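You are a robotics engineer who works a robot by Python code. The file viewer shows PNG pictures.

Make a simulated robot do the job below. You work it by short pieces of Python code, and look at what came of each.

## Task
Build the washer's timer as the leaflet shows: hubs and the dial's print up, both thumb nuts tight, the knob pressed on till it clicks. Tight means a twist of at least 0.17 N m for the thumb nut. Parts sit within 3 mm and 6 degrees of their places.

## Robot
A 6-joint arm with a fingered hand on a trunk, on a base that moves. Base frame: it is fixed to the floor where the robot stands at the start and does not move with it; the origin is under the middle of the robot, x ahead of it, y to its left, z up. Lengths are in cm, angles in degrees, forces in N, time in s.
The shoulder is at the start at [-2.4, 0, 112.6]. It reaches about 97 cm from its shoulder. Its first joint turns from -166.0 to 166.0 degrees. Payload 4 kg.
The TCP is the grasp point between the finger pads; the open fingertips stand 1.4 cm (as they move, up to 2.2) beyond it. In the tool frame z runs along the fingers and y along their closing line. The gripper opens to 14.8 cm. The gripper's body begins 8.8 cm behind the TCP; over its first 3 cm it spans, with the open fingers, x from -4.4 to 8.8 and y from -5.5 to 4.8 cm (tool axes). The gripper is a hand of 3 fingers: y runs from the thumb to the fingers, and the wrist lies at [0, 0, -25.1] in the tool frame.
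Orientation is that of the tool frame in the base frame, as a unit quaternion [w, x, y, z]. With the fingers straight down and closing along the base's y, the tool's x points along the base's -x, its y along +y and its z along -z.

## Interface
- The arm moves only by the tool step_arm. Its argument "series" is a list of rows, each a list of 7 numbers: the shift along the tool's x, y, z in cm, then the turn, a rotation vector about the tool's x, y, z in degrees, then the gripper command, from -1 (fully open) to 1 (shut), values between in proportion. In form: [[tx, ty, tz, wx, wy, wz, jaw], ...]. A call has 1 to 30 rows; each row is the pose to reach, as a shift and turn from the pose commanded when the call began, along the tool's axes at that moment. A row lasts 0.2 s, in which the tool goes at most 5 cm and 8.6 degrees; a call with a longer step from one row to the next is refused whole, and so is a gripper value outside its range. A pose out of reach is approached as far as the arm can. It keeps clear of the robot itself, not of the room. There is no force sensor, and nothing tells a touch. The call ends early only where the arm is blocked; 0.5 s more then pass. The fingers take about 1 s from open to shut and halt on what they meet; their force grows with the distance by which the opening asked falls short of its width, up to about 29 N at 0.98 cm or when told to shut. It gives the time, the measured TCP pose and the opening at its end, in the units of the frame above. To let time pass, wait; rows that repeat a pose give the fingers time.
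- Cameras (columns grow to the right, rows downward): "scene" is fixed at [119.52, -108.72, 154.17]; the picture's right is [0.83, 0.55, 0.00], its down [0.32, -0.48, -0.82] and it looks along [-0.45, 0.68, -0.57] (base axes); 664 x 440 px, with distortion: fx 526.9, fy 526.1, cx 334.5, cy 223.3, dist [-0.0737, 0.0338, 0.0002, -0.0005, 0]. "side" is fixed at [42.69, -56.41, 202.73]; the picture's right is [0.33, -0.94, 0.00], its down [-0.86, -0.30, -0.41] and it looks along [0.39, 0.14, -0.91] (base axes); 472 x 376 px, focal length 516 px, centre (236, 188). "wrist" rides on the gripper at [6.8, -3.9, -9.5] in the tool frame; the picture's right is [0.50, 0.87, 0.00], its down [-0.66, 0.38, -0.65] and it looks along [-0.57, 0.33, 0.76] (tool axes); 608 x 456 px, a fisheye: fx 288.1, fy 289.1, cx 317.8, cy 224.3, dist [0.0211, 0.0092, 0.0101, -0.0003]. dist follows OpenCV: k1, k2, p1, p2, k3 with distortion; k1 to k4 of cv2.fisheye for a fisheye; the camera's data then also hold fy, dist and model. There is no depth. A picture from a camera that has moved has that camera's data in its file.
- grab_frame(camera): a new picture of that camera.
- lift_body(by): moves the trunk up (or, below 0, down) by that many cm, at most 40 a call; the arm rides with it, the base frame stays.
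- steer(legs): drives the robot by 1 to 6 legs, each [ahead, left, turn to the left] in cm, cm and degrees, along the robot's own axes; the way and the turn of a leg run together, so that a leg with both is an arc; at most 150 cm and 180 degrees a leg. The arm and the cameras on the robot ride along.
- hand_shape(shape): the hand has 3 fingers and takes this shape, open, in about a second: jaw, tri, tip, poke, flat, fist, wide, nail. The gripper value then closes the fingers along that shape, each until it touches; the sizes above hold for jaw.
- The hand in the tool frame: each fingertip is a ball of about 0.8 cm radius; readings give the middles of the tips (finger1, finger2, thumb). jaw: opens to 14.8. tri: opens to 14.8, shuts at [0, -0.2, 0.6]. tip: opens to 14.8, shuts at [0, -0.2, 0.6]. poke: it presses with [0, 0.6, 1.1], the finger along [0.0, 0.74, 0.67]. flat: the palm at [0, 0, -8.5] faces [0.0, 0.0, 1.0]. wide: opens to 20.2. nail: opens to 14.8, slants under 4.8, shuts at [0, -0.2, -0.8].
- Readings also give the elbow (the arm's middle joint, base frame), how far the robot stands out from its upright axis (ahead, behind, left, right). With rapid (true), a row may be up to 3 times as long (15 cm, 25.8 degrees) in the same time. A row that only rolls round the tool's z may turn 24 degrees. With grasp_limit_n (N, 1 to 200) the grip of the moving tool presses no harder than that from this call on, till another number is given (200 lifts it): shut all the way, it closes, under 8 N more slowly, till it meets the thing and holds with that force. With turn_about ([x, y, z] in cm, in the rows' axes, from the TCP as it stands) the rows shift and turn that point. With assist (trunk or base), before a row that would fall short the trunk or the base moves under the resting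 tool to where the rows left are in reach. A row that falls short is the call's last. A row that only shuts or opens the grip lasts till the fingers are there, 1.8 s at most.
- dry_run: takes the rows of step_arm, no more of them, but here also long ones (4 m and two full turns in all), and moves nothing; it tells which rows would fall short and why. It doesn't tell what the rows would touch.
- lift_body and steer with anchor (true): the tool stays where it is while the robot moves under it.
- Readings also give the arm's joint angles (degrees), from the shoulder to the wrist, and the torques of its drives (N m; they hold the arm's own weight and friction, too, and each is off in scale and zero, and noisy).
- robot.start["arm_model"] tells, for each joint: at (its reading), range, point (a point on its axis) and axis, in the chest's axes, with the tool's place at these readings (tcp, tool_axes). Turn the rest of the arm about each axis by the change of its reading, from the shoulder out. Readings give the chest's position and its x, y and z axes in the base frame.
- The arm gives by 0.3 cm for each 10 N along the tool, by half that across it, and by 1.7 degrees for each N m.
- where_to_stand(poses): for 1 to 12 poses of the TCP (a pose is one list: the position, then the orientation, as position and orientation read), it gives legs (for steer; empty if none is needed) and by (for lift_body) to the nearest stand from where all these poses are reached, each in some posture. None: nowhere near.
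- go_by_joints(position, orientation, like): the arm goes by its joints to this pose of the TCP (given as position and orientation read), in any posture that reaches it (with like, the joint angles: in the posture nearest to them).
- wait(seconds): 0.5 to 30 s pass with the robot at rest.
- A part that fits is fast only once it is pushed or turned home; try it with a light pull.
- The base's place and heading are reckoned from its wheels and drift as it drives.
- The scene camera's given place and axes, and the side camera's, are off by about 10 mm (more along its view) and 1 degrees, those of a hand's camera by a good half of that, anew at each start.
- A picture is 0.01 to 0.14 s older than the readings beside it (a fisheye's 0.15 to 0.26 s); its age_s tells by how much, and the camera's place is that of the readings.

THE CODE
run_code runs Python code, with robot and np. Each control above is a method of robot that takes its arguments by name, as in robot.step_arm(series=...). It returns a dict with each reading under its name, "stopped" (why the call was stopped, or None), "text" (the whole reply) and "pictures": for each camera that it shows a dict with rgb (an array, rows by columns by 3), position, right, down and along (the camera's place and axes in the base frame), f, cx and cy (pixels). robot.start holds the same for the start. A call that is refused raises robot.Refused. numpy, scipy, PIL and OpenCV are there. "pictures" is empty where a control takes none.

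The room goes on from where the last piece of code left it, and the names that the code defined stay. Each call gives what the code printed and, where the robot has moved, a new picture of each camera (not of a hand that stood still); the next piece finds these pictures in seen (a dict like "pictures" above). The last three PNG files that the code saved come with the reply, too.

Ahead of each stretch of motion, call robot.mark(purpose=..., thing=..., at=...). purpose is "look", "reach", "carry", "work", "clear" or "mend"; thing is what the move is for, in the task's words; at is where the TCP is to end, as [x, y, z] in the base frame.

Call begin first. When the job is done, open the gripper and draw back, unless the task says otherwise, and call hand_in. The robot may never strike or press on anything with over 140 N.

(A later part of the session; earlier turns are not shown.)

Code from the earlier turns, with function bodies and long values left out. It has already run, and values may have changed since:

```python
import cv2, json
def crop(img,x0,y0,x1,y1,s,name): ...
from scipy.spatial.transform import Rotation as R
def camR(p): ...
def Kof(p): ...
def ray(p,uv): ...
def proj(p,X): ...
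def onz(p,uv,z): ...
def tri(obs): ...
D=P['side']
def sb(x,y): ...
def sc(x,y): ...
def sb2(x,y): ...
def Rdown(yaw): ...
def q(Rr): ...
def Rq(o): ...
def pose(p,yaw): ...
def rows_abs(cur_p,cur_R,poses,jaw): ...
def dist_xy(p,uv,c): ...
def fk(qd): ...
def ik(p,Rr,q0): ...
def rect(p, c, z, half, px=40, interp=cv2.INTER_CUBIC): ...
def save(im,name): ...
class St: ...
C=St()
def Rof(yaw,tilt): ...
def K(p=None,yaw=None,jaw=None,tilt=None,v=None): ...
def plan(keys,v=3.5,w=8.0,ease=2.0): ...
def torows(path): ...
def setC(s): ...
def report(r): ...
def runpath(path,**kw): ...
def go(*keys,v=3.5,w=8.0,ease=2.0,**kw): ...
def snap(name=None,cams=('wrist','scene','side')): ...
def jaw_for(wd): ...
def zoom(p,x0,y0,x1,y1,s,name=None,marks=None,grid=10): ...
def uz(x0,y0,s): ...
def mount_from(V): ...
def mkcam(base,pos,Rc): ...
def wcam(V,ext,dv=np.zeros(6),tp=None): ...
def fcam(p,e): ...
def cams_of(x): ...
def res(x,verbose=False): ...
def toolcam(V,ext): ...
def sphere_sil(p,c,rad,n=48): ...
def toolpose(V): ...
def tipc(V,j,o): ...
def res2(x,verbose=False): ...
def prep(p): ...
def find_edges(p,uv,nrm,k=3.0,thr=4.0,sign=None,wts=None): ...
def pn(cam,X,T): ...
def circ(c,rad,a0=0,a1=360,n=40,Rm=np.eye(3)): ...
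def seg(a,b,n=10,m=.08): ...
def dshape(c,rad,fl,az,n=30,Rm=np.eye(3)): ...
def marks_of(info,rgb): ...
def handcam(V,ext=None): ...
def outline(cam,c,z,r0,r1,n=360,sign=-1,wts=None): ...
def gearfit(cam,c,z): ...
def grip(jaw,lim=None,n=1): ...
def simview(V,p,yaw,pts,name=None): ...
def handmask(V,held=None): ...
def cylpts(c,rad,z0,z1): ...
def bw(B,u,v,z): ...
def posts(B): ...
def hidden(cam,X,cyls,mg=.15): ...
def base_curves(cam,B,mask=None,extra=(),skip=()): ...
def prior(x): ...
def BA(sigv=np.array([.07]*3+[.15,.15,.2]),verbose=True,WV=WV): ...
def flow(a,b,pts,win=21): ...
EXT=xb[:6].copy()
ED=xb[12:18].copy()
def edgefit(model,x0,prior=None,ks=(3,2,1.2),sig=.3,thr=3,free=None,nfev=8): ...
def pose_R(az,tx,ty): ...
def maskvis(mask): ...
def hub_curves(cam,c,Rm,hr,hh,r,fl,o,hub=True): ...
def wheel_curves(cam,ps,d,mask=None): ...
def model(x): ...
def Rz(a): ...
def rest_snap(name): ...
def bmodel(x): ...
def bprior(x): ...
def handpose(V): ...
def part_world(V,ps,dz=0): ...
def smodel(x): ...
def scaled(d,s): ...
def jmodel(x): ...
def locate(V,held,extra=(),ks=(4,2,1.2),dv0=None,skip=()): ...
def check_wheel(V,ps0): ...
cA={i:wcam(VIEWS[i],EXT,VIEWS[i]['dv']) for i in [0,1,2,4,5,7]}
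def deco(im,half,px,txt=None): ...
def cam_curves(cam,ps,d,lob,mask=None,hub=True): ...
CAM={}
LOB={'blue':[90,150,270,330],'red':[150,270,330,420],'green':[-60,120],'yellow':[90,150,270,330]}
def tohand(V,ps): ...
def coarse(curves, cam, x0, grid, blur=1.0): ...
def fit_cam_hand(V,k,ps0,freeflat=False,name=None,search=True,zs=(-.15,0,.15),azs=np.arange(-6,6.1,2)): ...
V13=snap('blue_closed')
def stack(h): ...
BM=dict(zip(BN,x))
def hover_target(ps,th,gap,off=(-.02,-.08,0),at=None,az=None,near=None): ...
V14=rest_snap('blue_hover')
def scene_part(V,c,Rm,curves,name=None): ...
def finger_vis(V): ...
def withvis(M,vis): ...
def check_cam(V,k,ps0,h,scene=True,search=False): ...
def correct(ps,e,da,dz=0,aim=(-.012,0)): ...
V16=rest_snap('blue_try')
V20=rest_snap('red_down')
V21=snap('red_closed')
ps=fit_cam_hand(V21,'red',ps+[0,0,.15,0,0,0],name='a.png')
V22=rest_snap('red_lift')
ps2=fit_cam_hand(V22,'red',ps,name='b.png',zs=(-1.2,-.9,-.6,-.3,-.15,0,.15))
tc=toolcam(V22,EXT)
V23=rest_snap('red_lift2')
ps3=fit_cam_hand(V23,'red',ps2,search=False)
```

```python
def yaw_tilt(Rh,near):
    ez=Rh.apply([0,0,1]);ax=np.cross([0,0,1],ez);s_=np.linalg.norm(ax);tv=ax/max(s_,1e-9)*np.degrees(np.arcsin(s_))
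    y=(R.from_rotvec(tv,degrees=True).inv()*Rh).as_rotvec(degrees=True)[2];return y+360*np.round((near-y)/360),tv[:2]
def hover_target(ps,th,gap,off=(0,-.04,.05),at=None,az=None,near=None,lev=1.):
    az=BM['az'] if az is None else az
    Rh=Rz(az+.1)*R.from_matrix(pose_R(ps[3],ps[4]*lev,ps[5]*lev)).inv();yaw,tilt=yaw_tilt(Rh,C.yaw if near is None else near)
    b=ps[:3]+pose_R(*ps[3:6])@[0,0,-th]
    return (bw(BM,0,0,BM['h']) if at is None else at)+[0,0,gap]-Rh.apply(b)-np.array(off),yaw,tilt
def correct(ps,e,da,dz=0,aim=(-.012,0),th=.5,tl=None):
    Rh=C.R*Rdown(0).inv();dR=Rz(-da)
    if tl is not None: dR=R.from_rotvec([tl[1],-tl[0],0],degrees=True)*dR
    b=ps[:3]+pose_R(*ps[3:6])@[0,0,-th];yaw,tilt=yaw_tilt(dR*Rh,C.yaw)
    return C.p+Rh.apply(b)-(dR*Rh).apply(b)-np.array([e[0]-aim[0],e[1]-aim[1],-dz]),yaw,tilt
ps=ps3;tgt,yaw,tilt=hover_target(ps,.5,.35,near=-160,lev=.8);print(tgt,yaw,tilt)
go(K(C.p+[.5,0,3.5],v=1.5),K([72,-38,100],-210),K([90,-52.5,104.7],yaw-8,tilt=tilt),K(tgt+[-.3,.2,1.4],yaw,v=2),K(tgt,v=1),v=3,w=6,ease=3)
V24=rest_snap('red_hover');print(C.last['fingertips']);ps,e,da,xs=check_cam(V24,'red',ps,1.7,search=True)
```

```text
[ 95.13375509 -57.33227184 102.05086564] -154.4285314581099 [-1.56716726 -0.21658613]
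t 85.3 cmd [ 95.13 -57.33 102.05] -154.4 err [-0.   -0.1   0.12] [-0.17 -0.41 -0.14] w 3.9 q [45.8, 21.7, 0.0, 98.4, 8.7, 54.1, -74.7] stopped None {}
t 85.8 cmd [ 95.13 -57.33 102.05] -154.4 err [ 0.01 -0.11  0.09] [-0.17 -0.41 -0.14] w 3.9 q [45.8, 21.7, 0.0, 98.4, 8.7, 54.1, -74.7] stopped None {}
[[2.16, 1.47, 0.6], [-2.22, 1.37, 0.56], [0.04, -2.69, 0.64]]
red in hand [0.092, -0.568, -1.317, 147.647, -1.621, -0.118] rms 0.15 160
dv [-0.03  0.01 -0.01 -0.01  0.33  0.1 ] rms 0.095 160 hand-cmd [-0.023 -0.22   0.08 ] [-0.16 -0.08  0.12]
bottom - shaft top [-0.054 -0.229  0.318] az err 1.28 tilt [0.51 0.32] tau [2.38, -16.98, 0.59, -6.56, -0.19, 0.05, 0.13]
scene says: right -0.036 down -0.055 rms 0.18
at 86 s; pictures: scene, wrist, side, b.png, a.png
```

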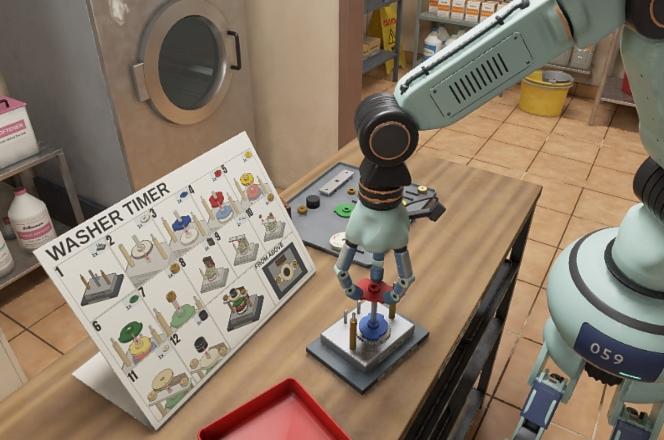

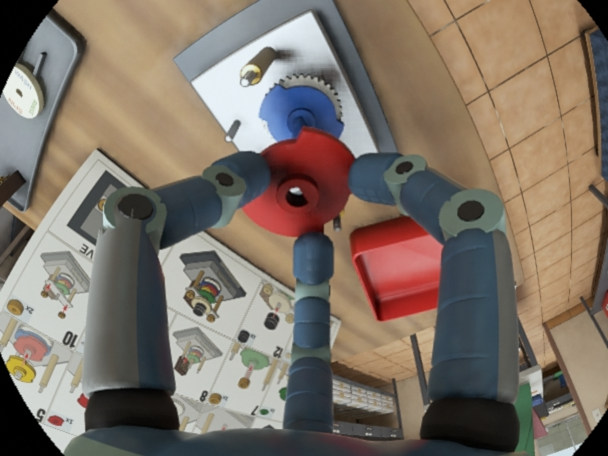

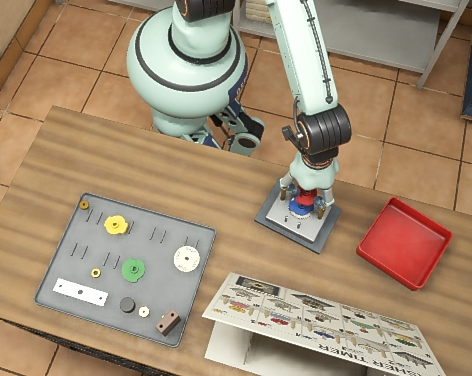

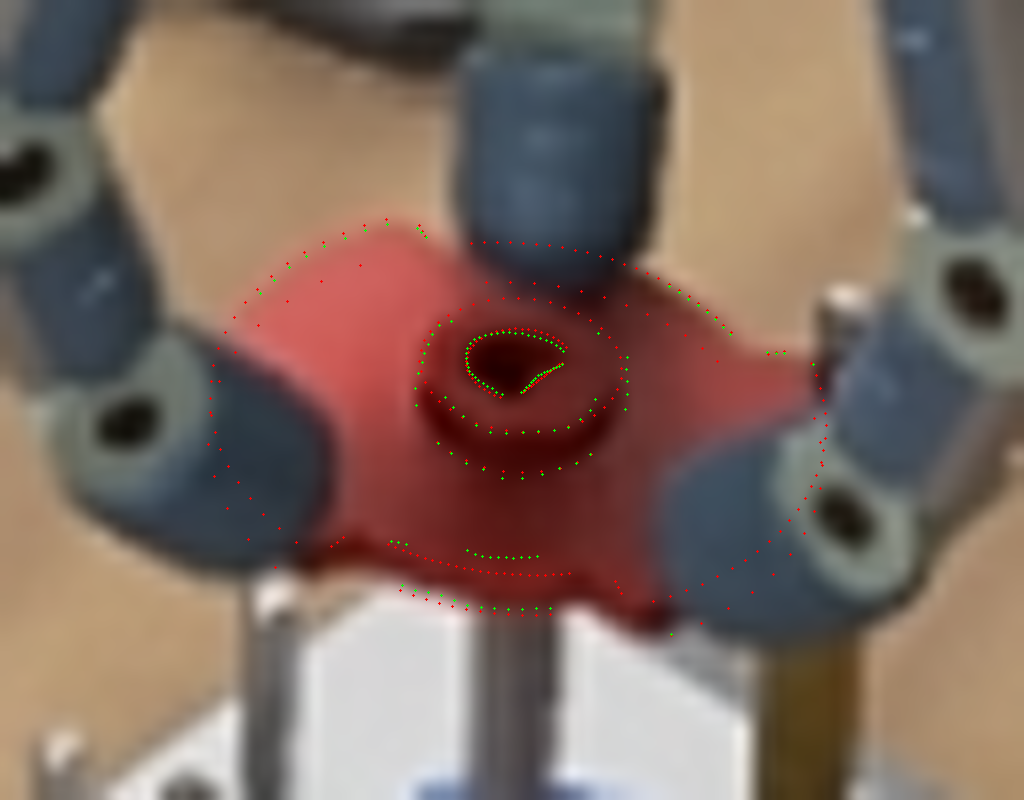

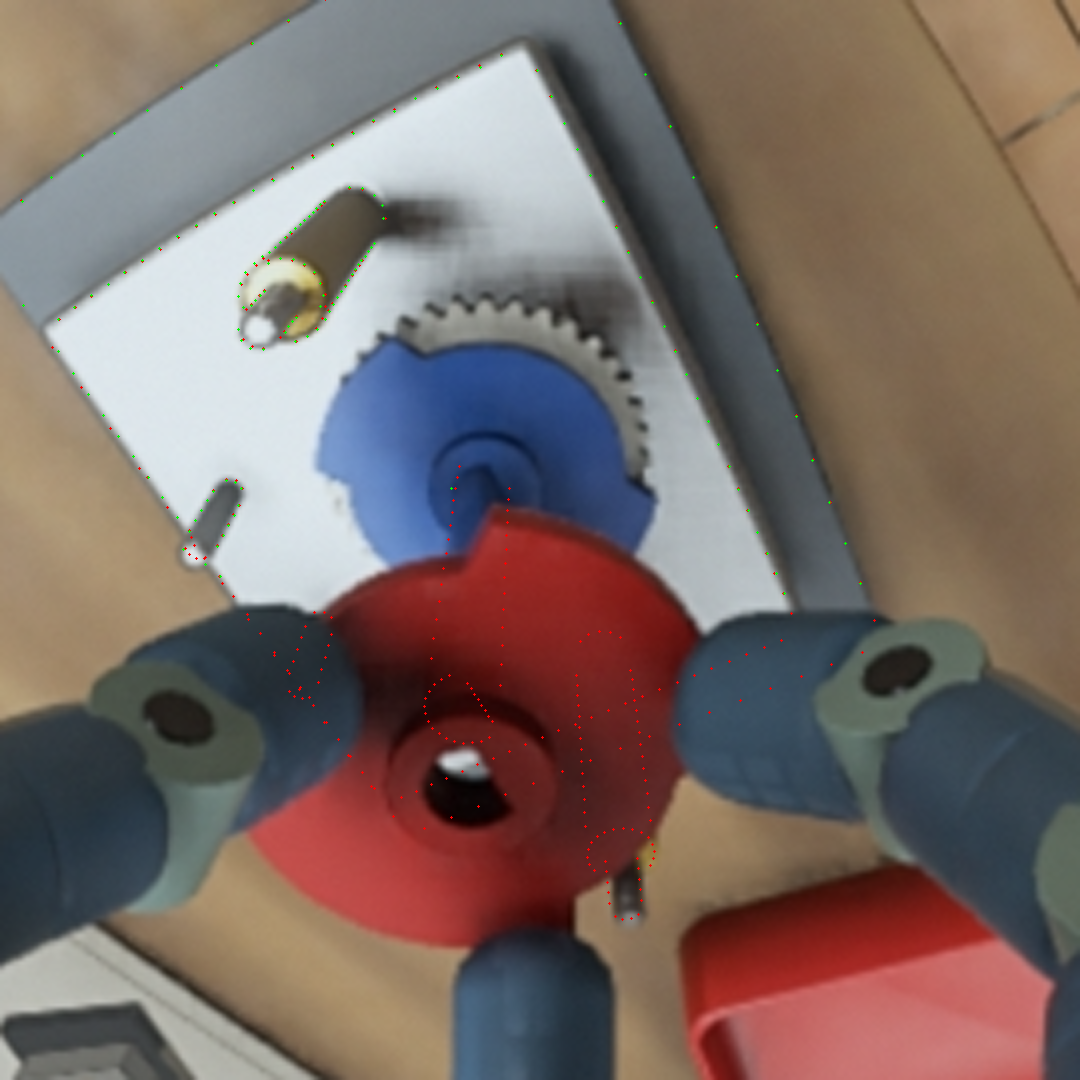

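```python
def thread(check,ps,e,da,name,th=.5,first=True):
    p,yaw,tilt=correct(ps,e,da,-(e[2]-.1),th=th)
    go(K(p,yaw,tilt=tilt,v=.2),ease=1)
    V=rest_snap(name+'_hover2');ps,e,da,xs=check(V,ps)
    if np.hypot(e[0]+.012,e[1])>.2: return V,ps,e,da
    p,yaw,tilt=correct(ps,e,da if abs(da)>.6 else 0,0,th=th)
    ks=[K(p,yaw,tilt=tilt,v=.2)] if np.hypot(e[0]+.012,e[1])>.025 else []
    go(*ks,K(p+[0,0,-(e[2]+.36)],v=.15),ease=1)
    V=rest_snap(name+'_try');ps,e,da,xs=check(V,ps);print(C.last['fingertips'])
    return V,ps,e,da
V,ps,e,da=thread(lambda V,ps:check_cam(V,'red',ps,1.7,scene=False),ps,e,da,'red')
```

```text
t 86.7 cmd [ 95.17 -57.11 101.83] -155.7 err [-0.07 -0.18 -0.  ] [ 0.23 -0.11 -0.05] w 3.9 q [45.7, 21.6, 0.0, 99.1, 8.3, 53.5, -73.2] stopped None {}
t 87.2 cmd [ 95.17 -57.11 101.83] -155.7 err [-0.07 -0.17 -0.  ] [ 0.23 -0.11 -0.05] w 3.9 q [45.7, 21.6, 0.0, 99.1, 8.3, 53.5, -73.2] stopped None {}
red in hand [0.097, -0.568, -1.323, 147.646, -1.737, -0.074] rms 0.149 155
dv [ 0.05  0.03  0.05 -0.06  0.28  0.08] rms 0.107 162 hand-cmd [ 0.031 -0.167  0.051] [0.08 0.15 0.11]
bottom - shaft top [0.03  0.06  0.068] az err -0.01 tilt [ 0.75 -0.06] tau [2.51, -16.65, 0.86, -6.52, -0.16, 0.04, 0.12]
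t 88.3 cmd [ 95.12 -57.17 101.4 ] -155.7 err [0.03 0.05 0.15] [ 0.12 -0.13 -0.05] w 3.9 q [45.8, 21.9, 0.0, 99.2, 8.4, 53.0, -73.4] stopped None {}
t 88.8 cmd [ 95.12 -57.17 101.4 ] -155.7 err [0.03 0.05 0.14] [ 0.12 -0.13 -0.05] w 3.9 q [45.8, 21.9, 0.0, 99.2, 8.4, 53.0, -73.4] stopped None {}
red in hand [0.069, -0.515, -1.311, 147.1, -1.977, -0.107] rms 0.157 162
dv [-0.04 -0.07  0.02 -0.06  0.3   0.07] rms 0.074 165 hand-cmd [-0.001 -0.106  0.092] [0.04 0.11 0.11]
bottom - shaft top [ 0.003  0.026 -0.306] az err -0.56 tilt [ 0.84 -0.23] tau [3.43, -16.2, 0.77, -6.28, -0.59, -0.01, 0.13]
[[2.31, 1.55, 0.6], [-2.16, 1.48, 0.47], [0.04, -2.69, 0.64]]
at 89 s; pictures: scene, wrist, side, a.png
```

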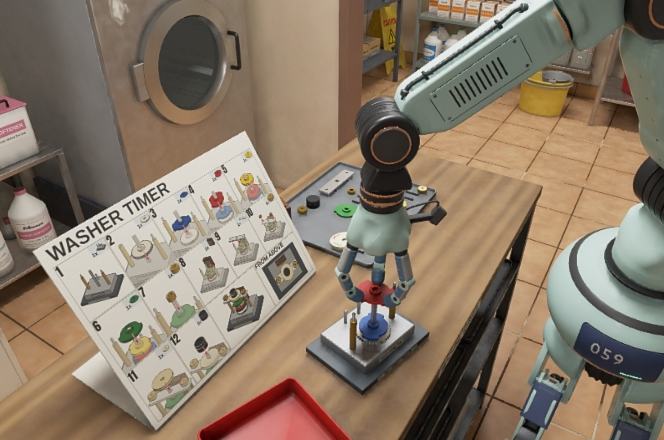

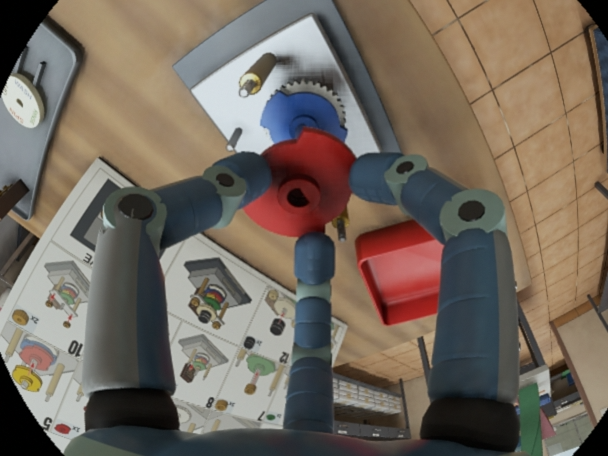

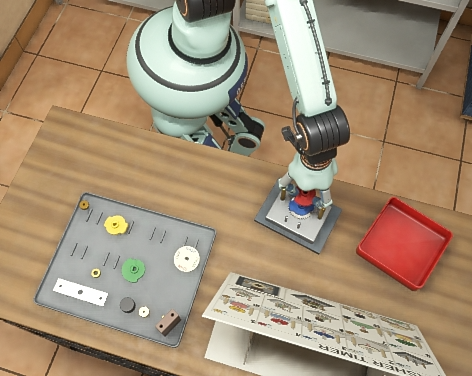

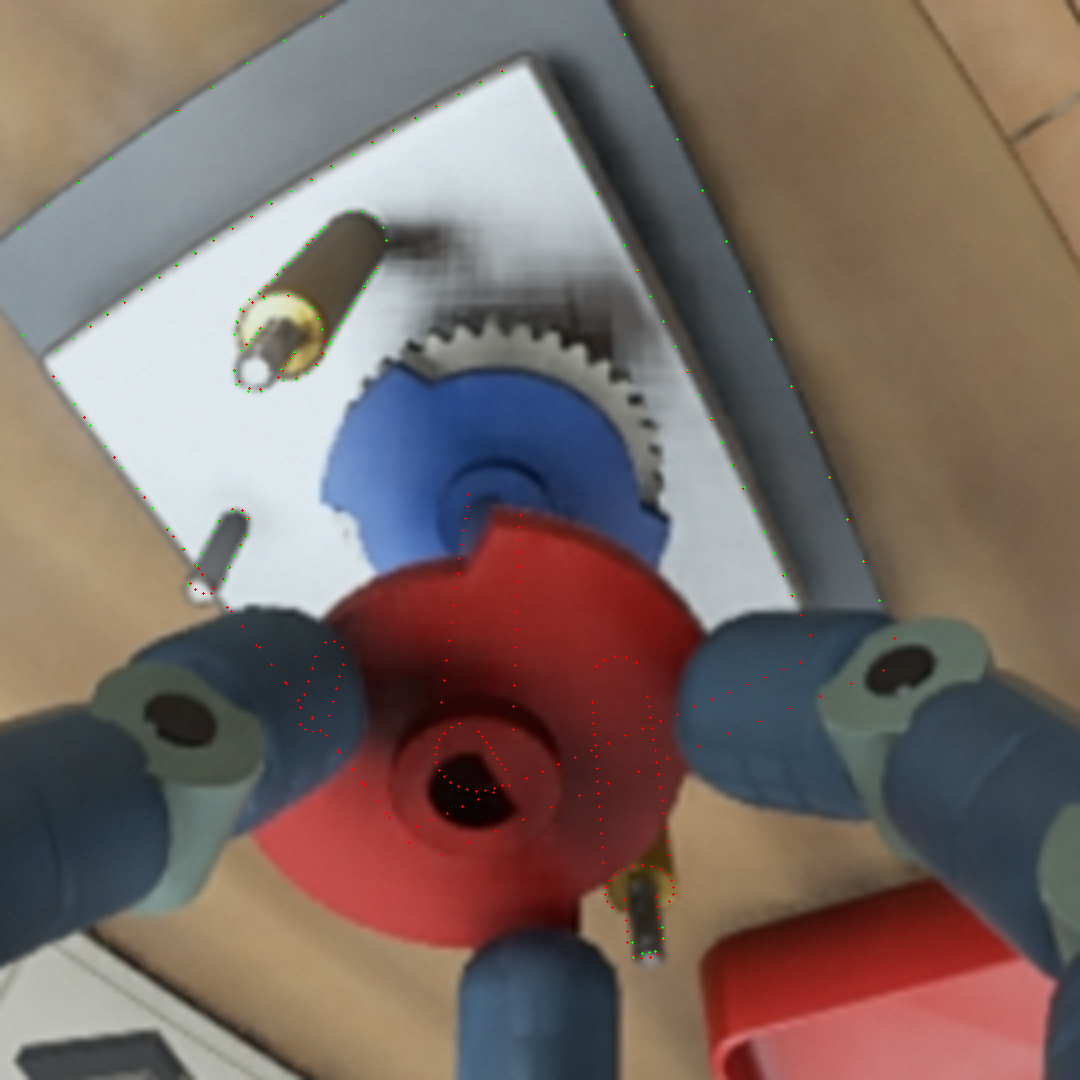

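```python
go(K(C.p+[.02,-.05,-1.2],v=.5),ease=1);print(C.last['joint torques'],C.last['fingertips'])
tq=C.last['joint torques']
if tq[1]<-15:
    go(K([C.p[0],C.p[1],95.4],v=1.2),ease=2);print(C.last['joint torques'],C.last['fingertips'])
    V=snap('red_down');V['tp']=toolpose(V);prep(V['wrist']);ps,e,da,xs=check_cam(V,'red',ps,1.7,scene=False);zoom(V['scene'],325,260,425,380,8,'b.png')
```

```text
t 90.1 cmd [ 95.14 -57.22 100.2 ] -155.7 err [0.14 0.09 0.22] [ 0.23 -0.11  0.09] w 3.93 q [45.5, 22.9, 0.0, 100.0, 8.5, 51.4, -73.3] stopped None {}
[2.35, -16.94, 0.85, -6.1, 0.01, 0.07, 0.12] [[2.31, 1.55, 0.6], [-2.16, 1.48, 0.47], [0.04, -2.69, 0.64]]
t 91.8 cmd [ 95.14 -57.22  95.4 ] -155.7 err [0.08 0.11 0.08] [ 0.   -0.16  0.09] w 3.93 q [45.1, 27.1, 0.0, 102.3, 9.4, 44.8, -74.4] stopped None {}
[3.84, -16.59, 1.0, -4.85, -0.55, 0.31, 0.13] [[2.31, 1.55, 0.6], [-2.16, 1.48, 0.47], [0.04, -2.69, 0.64]]
red in hand [0.098, -0.505, -1.341, 148.159, -1.644, -0.288] rms 0.209 140
dv [-0.13 -0.08  0.09 -0.23  0.15  0.02] rms 0.185 193 hand-cmd [-0.065 -0.053  0.119] [-0.23 -0.05  0.11]
bottom - shaft top [-5.800e-02 -6.000e-03 -6.315e+00] az err 0.5 tilt [0.7  0.42] tau [3.84, -16.59, 1.0, -4.85, -0.55, 0.31, 0.13]
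at 92 s; pictures: scene, wrist, side, a.png, b.png
```

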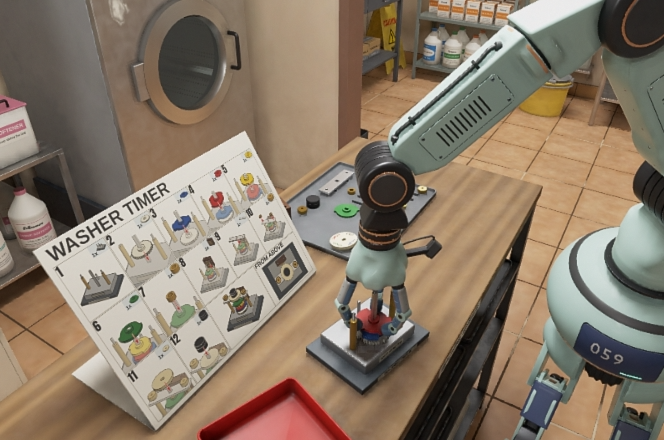

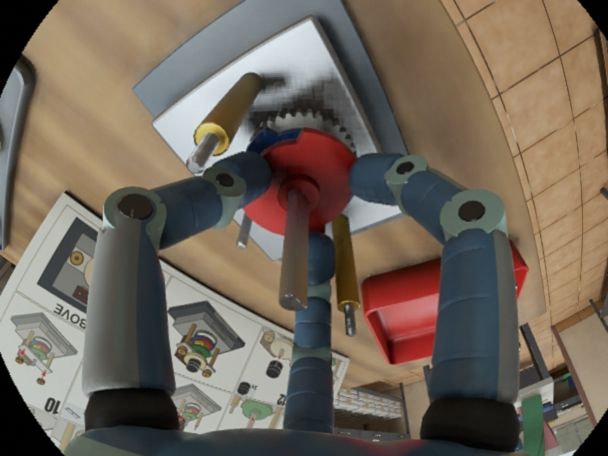

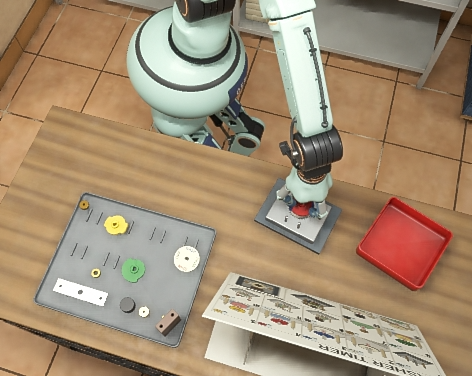

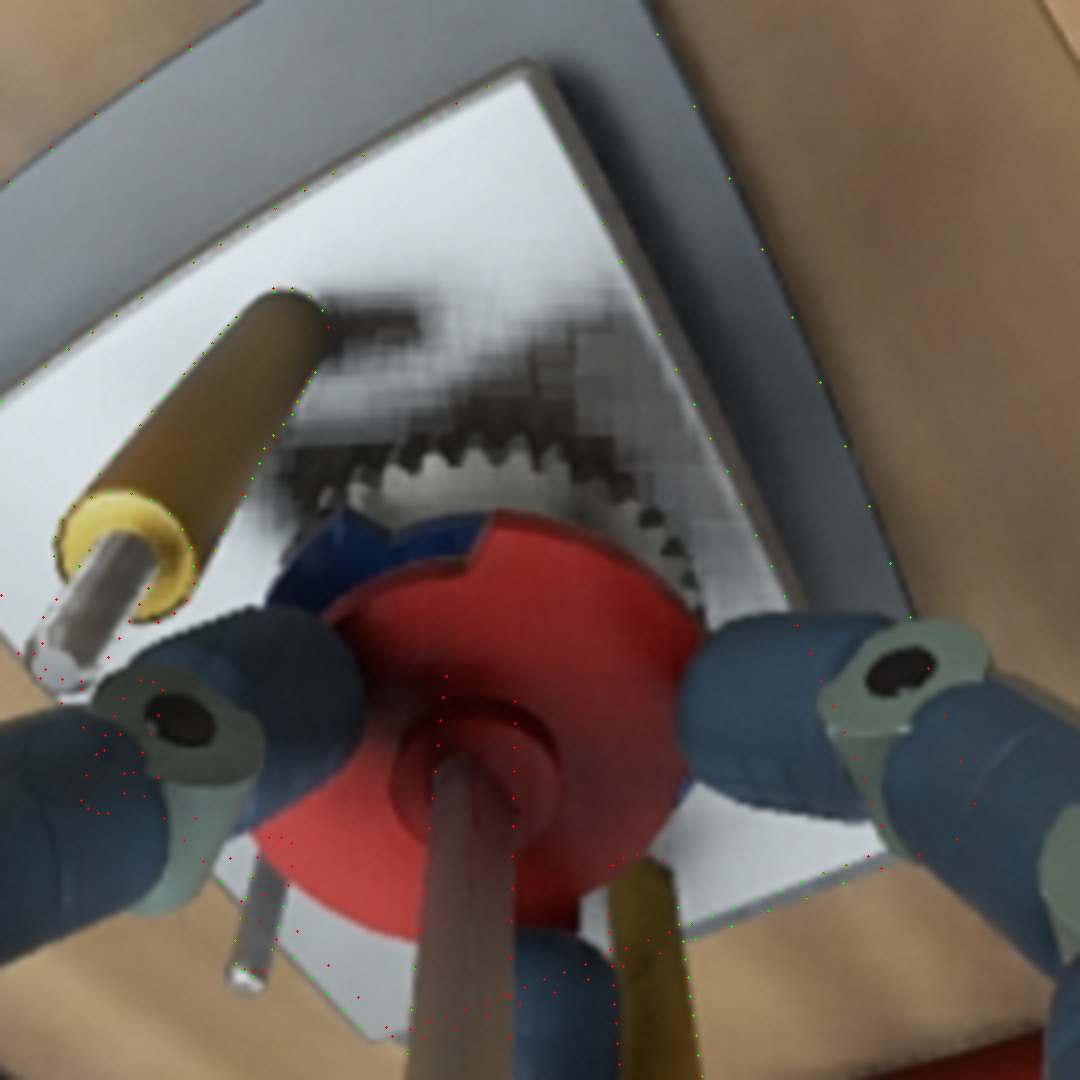

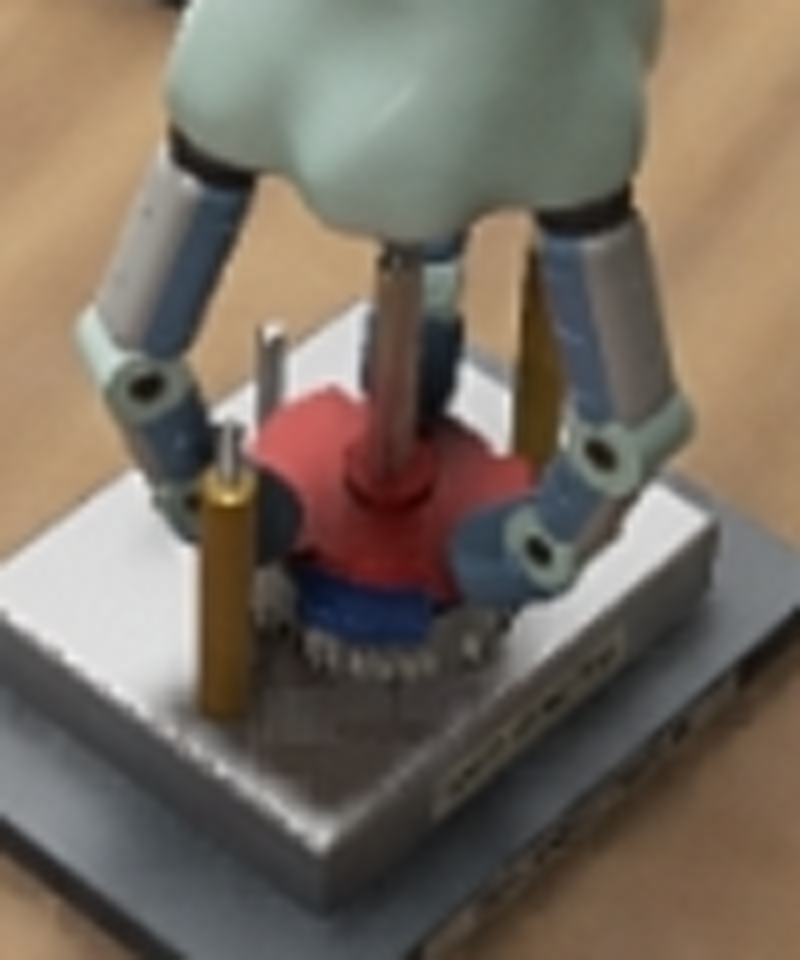

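```python
def topmap(cam,z,c=(69,-24),half=19,px=32,pts=()):
    im=rect(cam,c,z,half,px).copy()
    for gx in range(50,90,5): u=int((gx-c[0]+half)*px);cv2.line(im,(u,0),(u,12),(255,0,0),1);cv2.putText(im,str(gx),(u+2,24),0,.5,(255,0,0),1)
    for gy in range(-45,0,5): v=int((c[1]+half-gy)*px);cv2.line(im,(0,v),(12,v),(255,0,0),1);cv2.putText(im,str(gy),(14,v+4),0,.5,(255,0,0),1)
    for (x_,y_,r_) in pts: cv2.circle(im,(int((x_-c[0]+half)*px),int((c[1]+half-y_)*px)),int(r_*px),(255,0,255),1)
    return im
ft=lambda c,yaw,rad:[(c[0]+rad*np.cos(np.radians(30+yaw+a)),c[1]+rad*np.sin(np.radians(30+yaw+a)),1.0) for a in (0,120,240)]
save(topmap(fcam(D,ED),89.0,pts=ft((76.2,-18.1),-124,4.15)+ft((68.2,-26.15),-226.3,4.1)),'a.png')
save(topmap(cA[1],89.0,pts=ft((76.2,-18.1),-124,4.15)+ft((68.2,-26.15),-226.3,4.1)),'b.png')
```

```text
at 92 s; pictures: a.png, b.png
```

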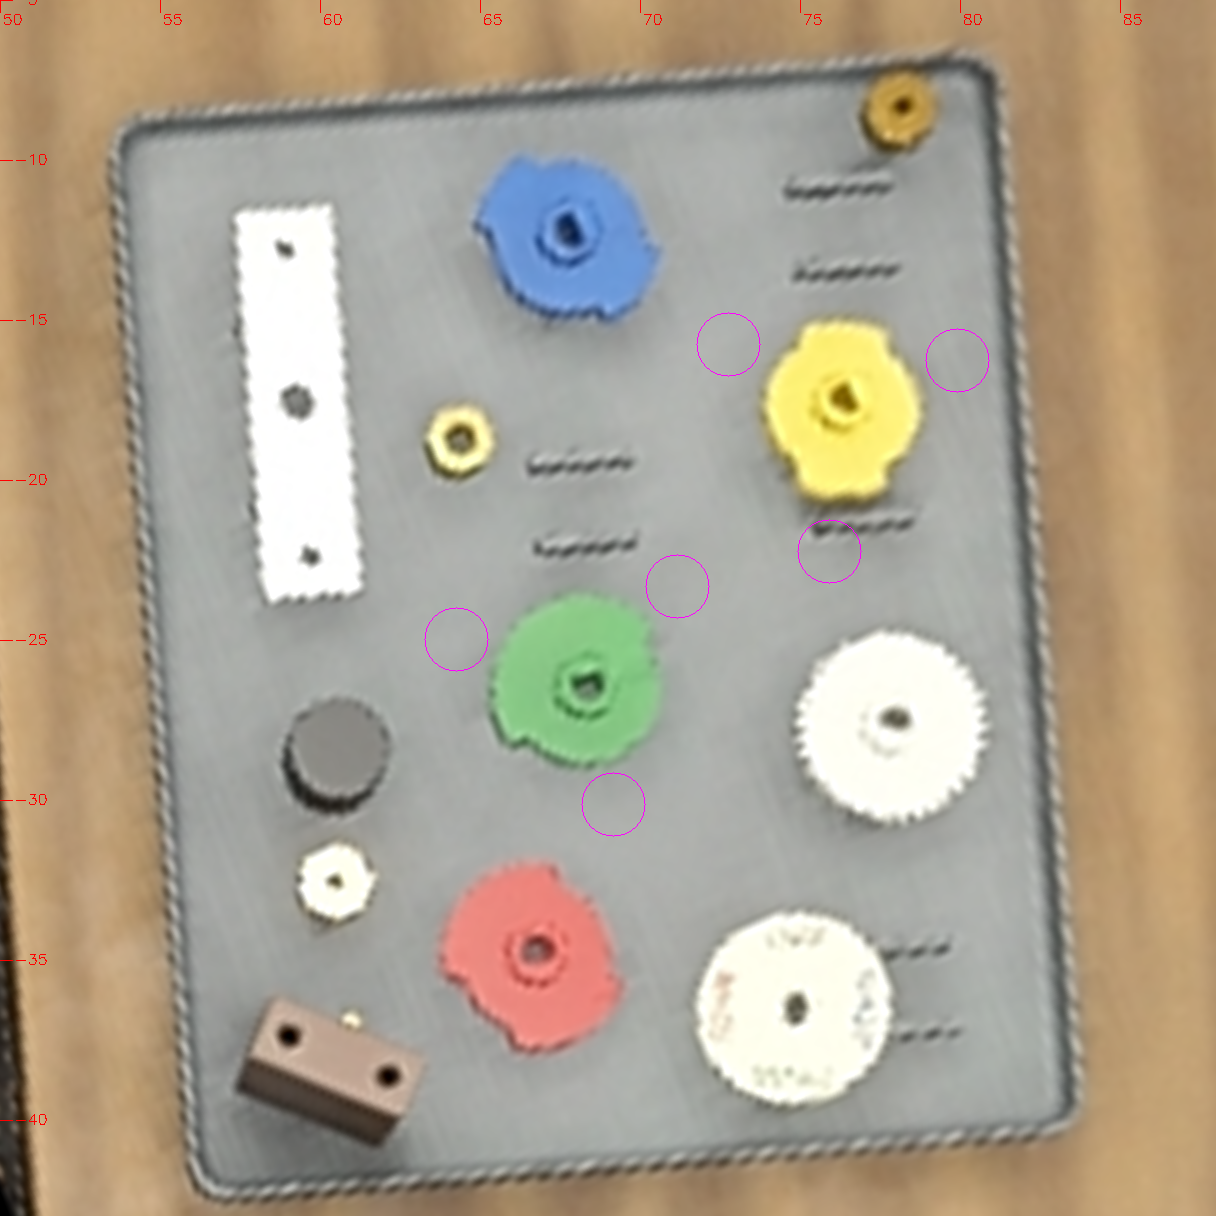

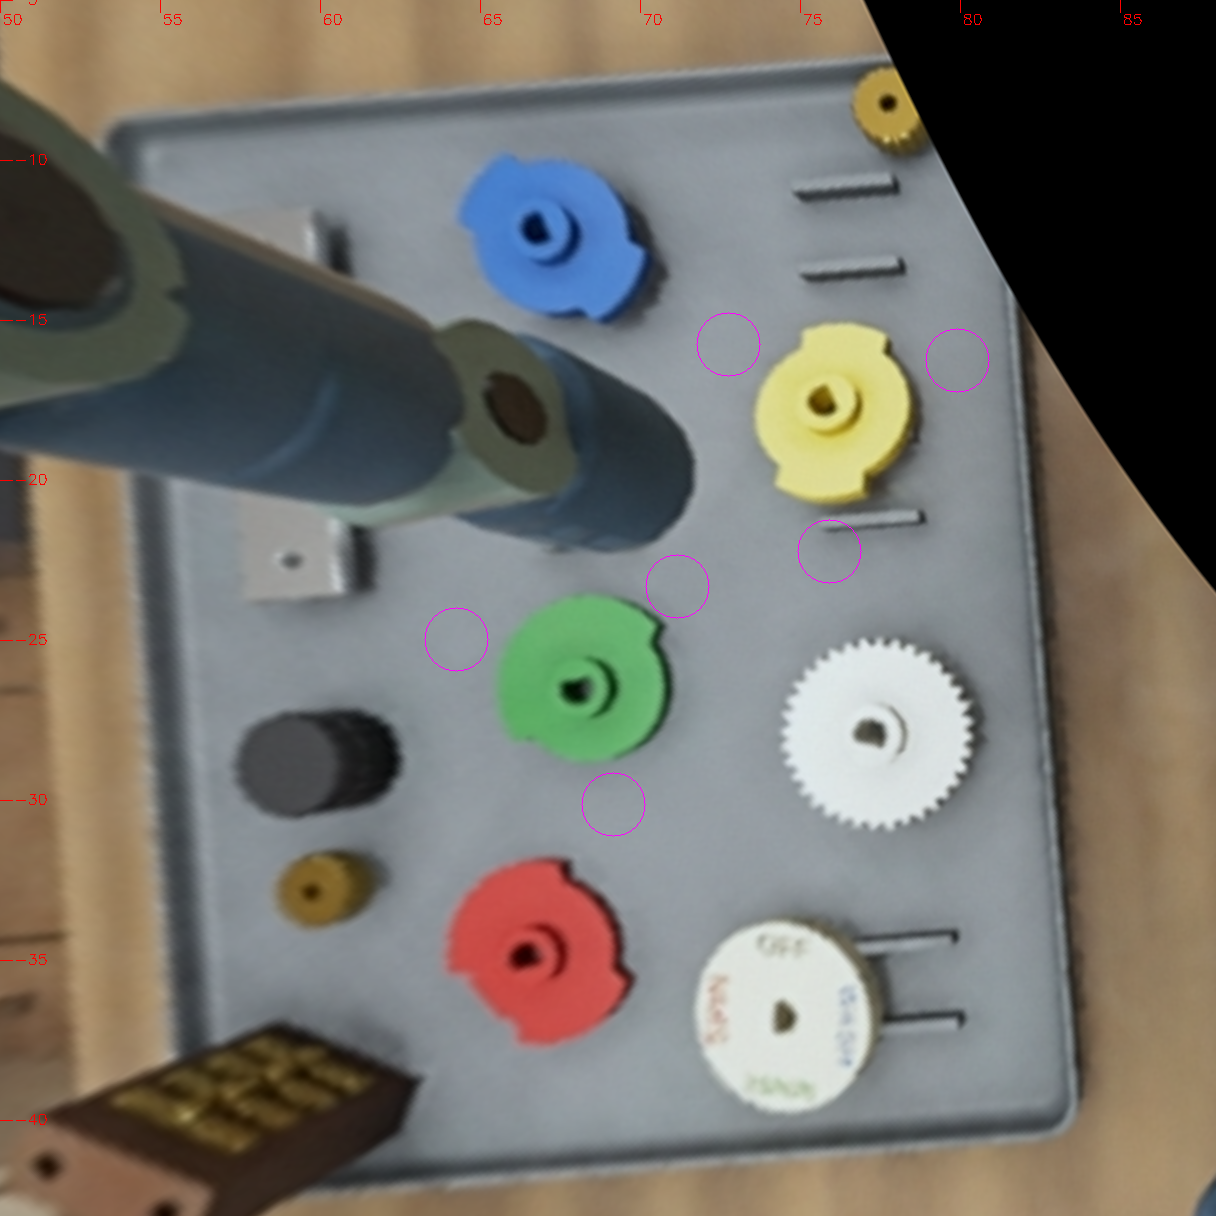

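```python
def tohand(V,ps):
    Rh=V['R']*Rdown(0).inv();c=Rh.inv().apply(np.array(ps[:3])-V['p']);y,t=yaw_tilt(Rh.inv()*R.from_matrix(pose_R(*ps[3:6])),0);return np.r_[c,y,t]
robot.mark(purpose="clear",thing="red cam",at=[95.1,-57.2,101.9])
grip(jaw_for(6.1))
go(K([95.1,-57.25,101.9],v=2.5))
Vd=snap('red_seated')
Y=CAM['yellow']['ps'];tY=np.array([-11.7,-.85]);RhY=Rof(-124,tY)*Rdown(0).inv()
pY=Y[:3]-RhY.apply([-.27,-.04,-.95]);nY=RhY.apply([0,0,1]);print(pY)
print(ik(pY,Rof(-124,tY),C.last['joint angles'])[0].round(0))
robot.mark(purpose="reach",thing="yellow cam",at=[float(v) for v in pY])
go(K([91,-50,103.5],-148,tilt=[-2,0]),K(pY+7.5*nY+[1,-4,0],-127,tilt=tY*.9,v=4),K(pY+2.3*nY+[-.15,.1,0],-124,jaw_for(6.3),tY,v=2.2))
V25=rest_snap('yellow_pre');print(C.last['fingertips'],C.last['joint torques'])
ps0=tohand(V25,np.r_[Y[:3],146,Y[4:6]]);print(ps0.round(2));ps=fit_cam_hand(V25,'yellow',ps0,freeflat=True)
zoom(Vd['wrist'],180,0,450,270,4,'b.png');zoom(V25['wrist'],220,80,410,270,6,'a.png');
```

```text
t 92.8 cmd [ 95.14 -57.22  95.4 ] -155.7 err [0.04 0.16 0.03] [ 0.34 -0.08  0.09] w 6.11 q [45.2, 27.1, 0.0, 102.3, 9.4, 44.8, -74.4] stopped None {}
[[3.31, 1.93, 0.56], [-3.23, 1.89, 0.59], [0.03, -3.8, 0.57]]
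t 94.3 cmd [ 95.1  -57.25 101.9 ] -155.7 err [0.11 0.1  0.05] [ 0.34 -0.08  0.09] w 6.1 q [45.8, 21.6, 0.0, 99.1, 8.3, 53.5, -73.2] stopped None {}
[ 76.1098236  -17.95366225  90.46892092]
[  99.   43.    0.   96.   26.   48. -172.]
t 97.9 cmd [ 75.93 -17.39  92.72] -124.0 err [ 0.04 -0.   -0.06] [-0.15  0.12 -0.25] w 6.22 q [99.5, 40.9, 0.0, 95.3, 25.1, 50.5, -171.1] stopped None {}
t 98.4 cmd [ 75.93 -17.39  92.72] -124.0 err [ 0.05 -0.   -0.04] [-0.15  0.12 -0.25] w 6.22 q [99.5, 40.8, 0.0, 95.4, 25.1, 50.5, -171.0] stopped None {}
[[3.4, 1.84, 0.57], [-3.4, 1.89, 0.61], [-0.04, -3.91, 0.53]] [3.58, -19.69, 0.48, -5.85, -0.04, 0.12, 0.15]
[-2.70e-01  1.40e-01 -3.27e+00 -9.00e+01 -1.00e-02  1.00e-02]
yellow in hand [-0.299, -0.093, -3.316, -89.553, -0.112, 0.529] rms 0.113 186
  D alone r,fl,daz,dx,dy [ 5.300e-01  2.770e-01 -9.587e+00  5.000e-03 -9.000e-03]
at 98 s; pictures: scene, wrist, side, b.png, a.png
```

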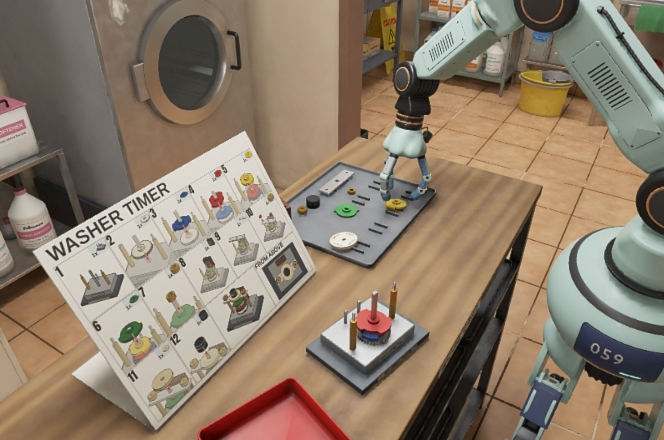

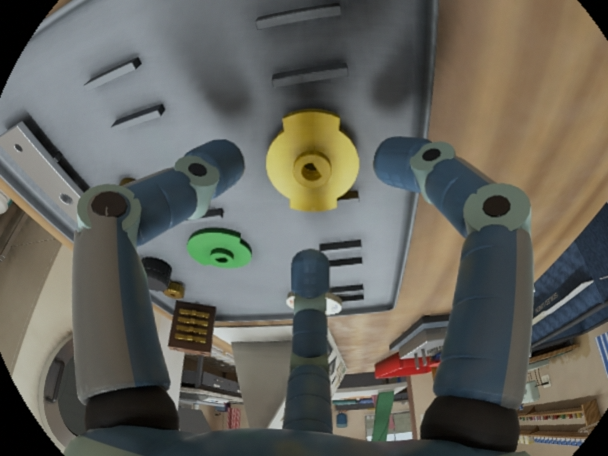

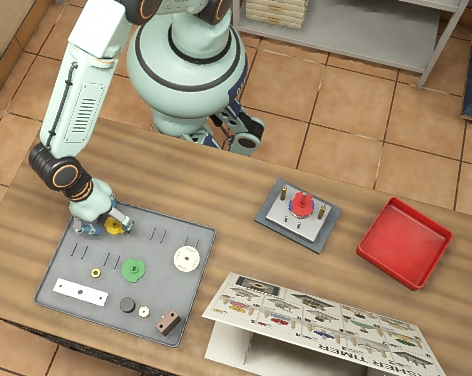

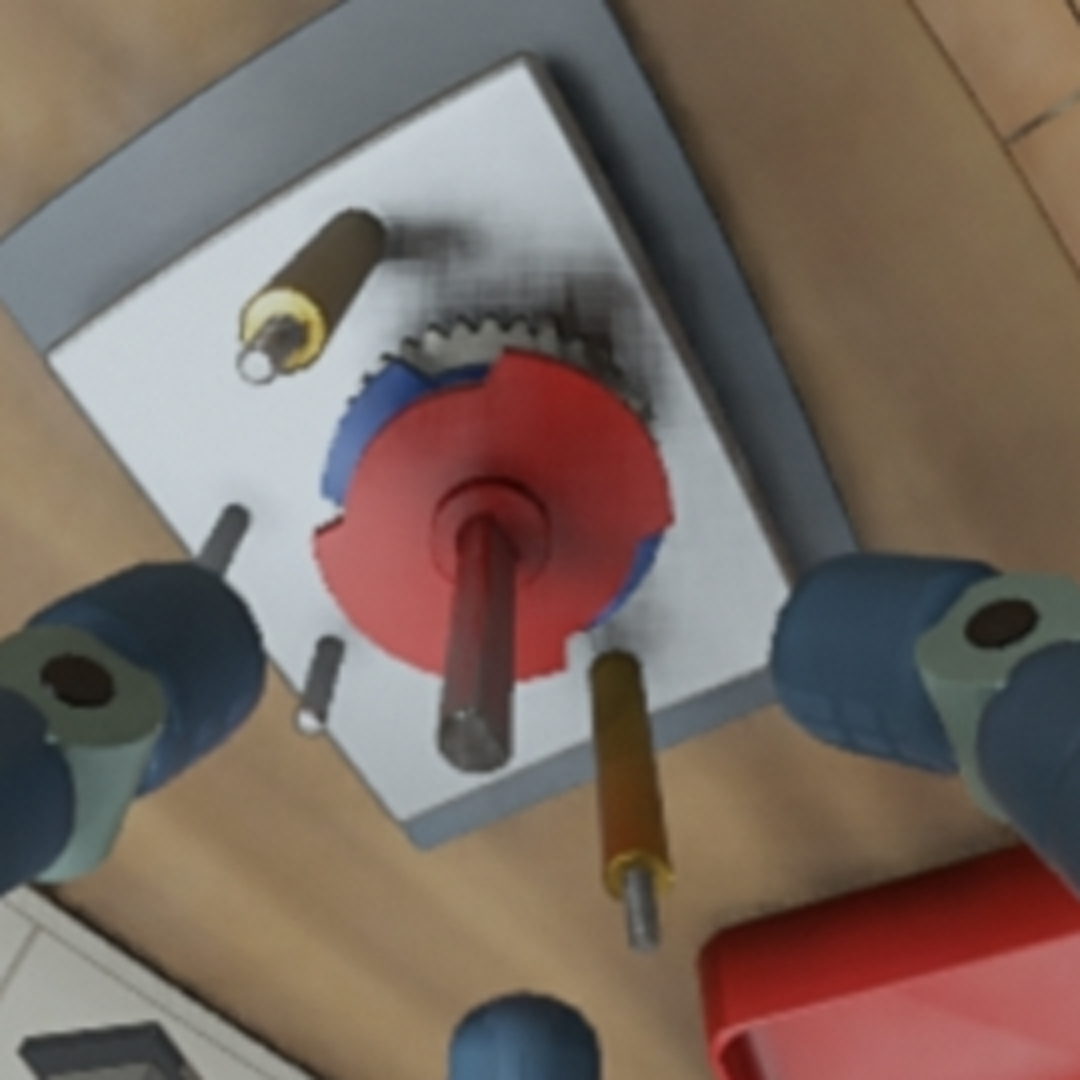

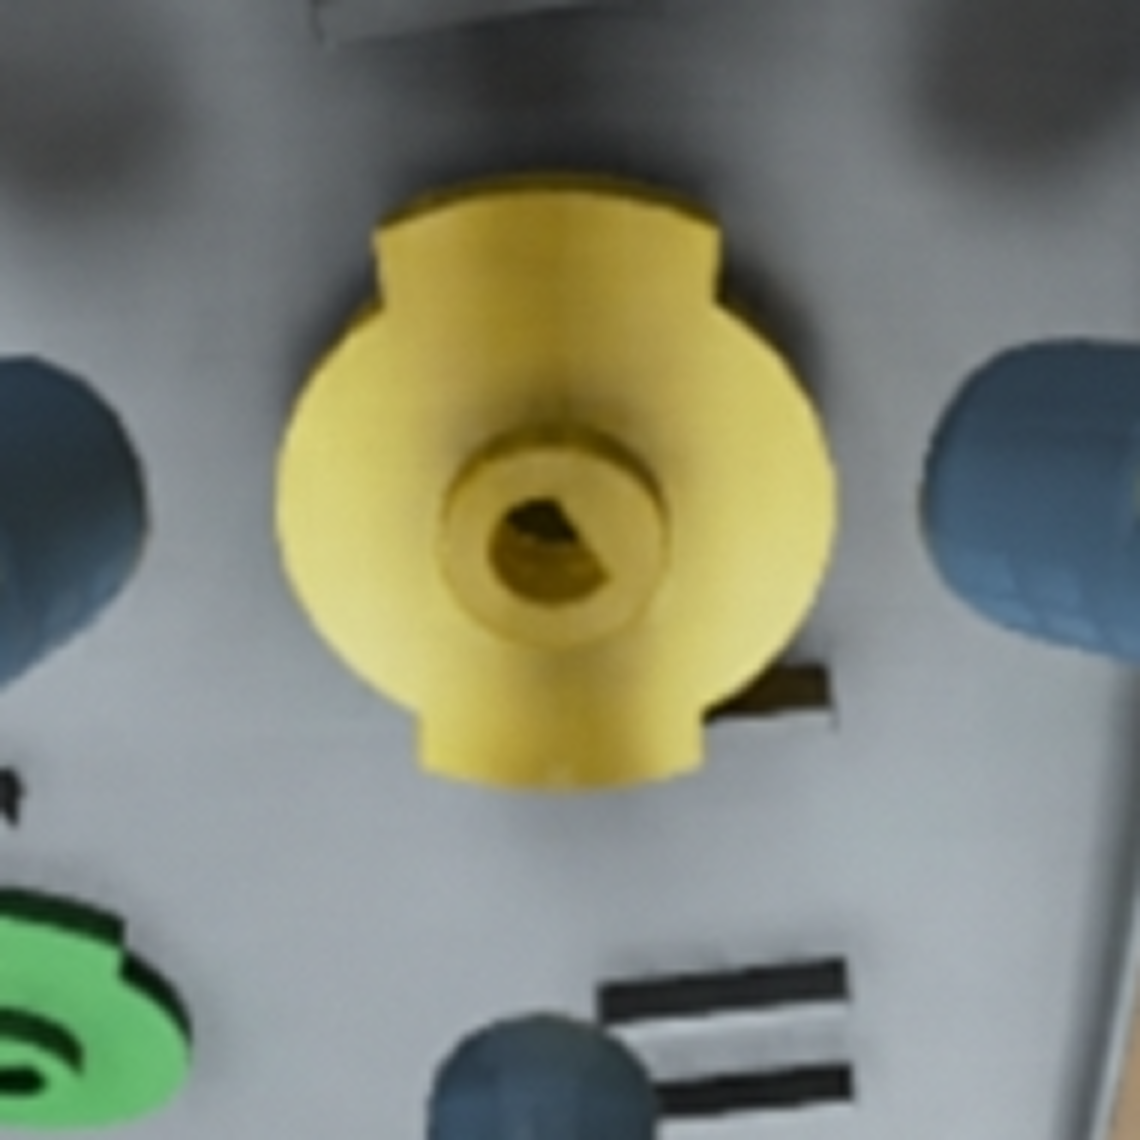

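```python
LOB['yellow']=[30,90,210,270]
ps=fit_cam_hand(V25,'yellow',np.r_[ps[:3],ps[3]+240,ps[4:6]],freeflat=True,search=False)
Rh=C.R*Rdown(0).inv();cw=C.p+Rh.apply(ps[:3]);RhY=Rof(-126,tY)*Rdown(0).inv()
pY=cw-RhY.apply([-.27,-.04,-.98]);print(pY,ik(pY,Rof(-126,tY),C.last['joint angles'])[0].round(0))
go(K(pY,-126,jaw_for(5.9),v=.8),ease=1.5)
V26=rest_snap('yellow_down');print(C.last['fingertips'],C.last['joint torques'])
ps=fit_cam_hand(V26,'yellow',np.array([-.27,-.04,-.98,152,0,0]),name='a.png',freeflat=True)
```

```text
yellow in hand [-0.297, -0.091, -3.324, 150.492, -0.145, 0.389] rms 0.124 212
  D alone r,fl,daz,dx,dy [ 0.521  0.284  1.909 -0.003  0.004]
[ 75.92507227 -17.80819502  90.41403734] [  99.   43.    0.   96.   26.   48. -170.]
t 99.7 cmd [ 75.93 -17.81  90.41] -126.0 err [0.05 0.03 0.06] [-0.15  0.1   0.05] w 5.96 q [98.9, 42.9, 0.0, 95.8, 26.0, 48.0, -170.0] stopped None {}
t 100.2 cmd [ 75.93 -17.81  90.41] -126.0 err [0.05 0.04 0.07] [-0.15  0.1   0.05] w 5.96 q [98.9, 42.8, 0.0, 95.8, 25.9, 48.0, -170.0] stopped None {}
[[3.36, 1.74, 0.52], [-3.18, 1.9, 0.57], [-0.04, -3.78, 0.58]] [3.65, -19.87, 0.83, -5.82, -0.08, 0.1, 0.15]
yellow in hand [-0.182, 0.045, -1.173, 152.779, 0.004, 0.051] rms 0.127 215
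  D alone r,fl,daz,dx,dy [ 5.190e-01  2.840e-01  1.049e+00 -5.000e-03  1.000e-03]
at 100 s; pictures: scene, wrist, side, a.png
```

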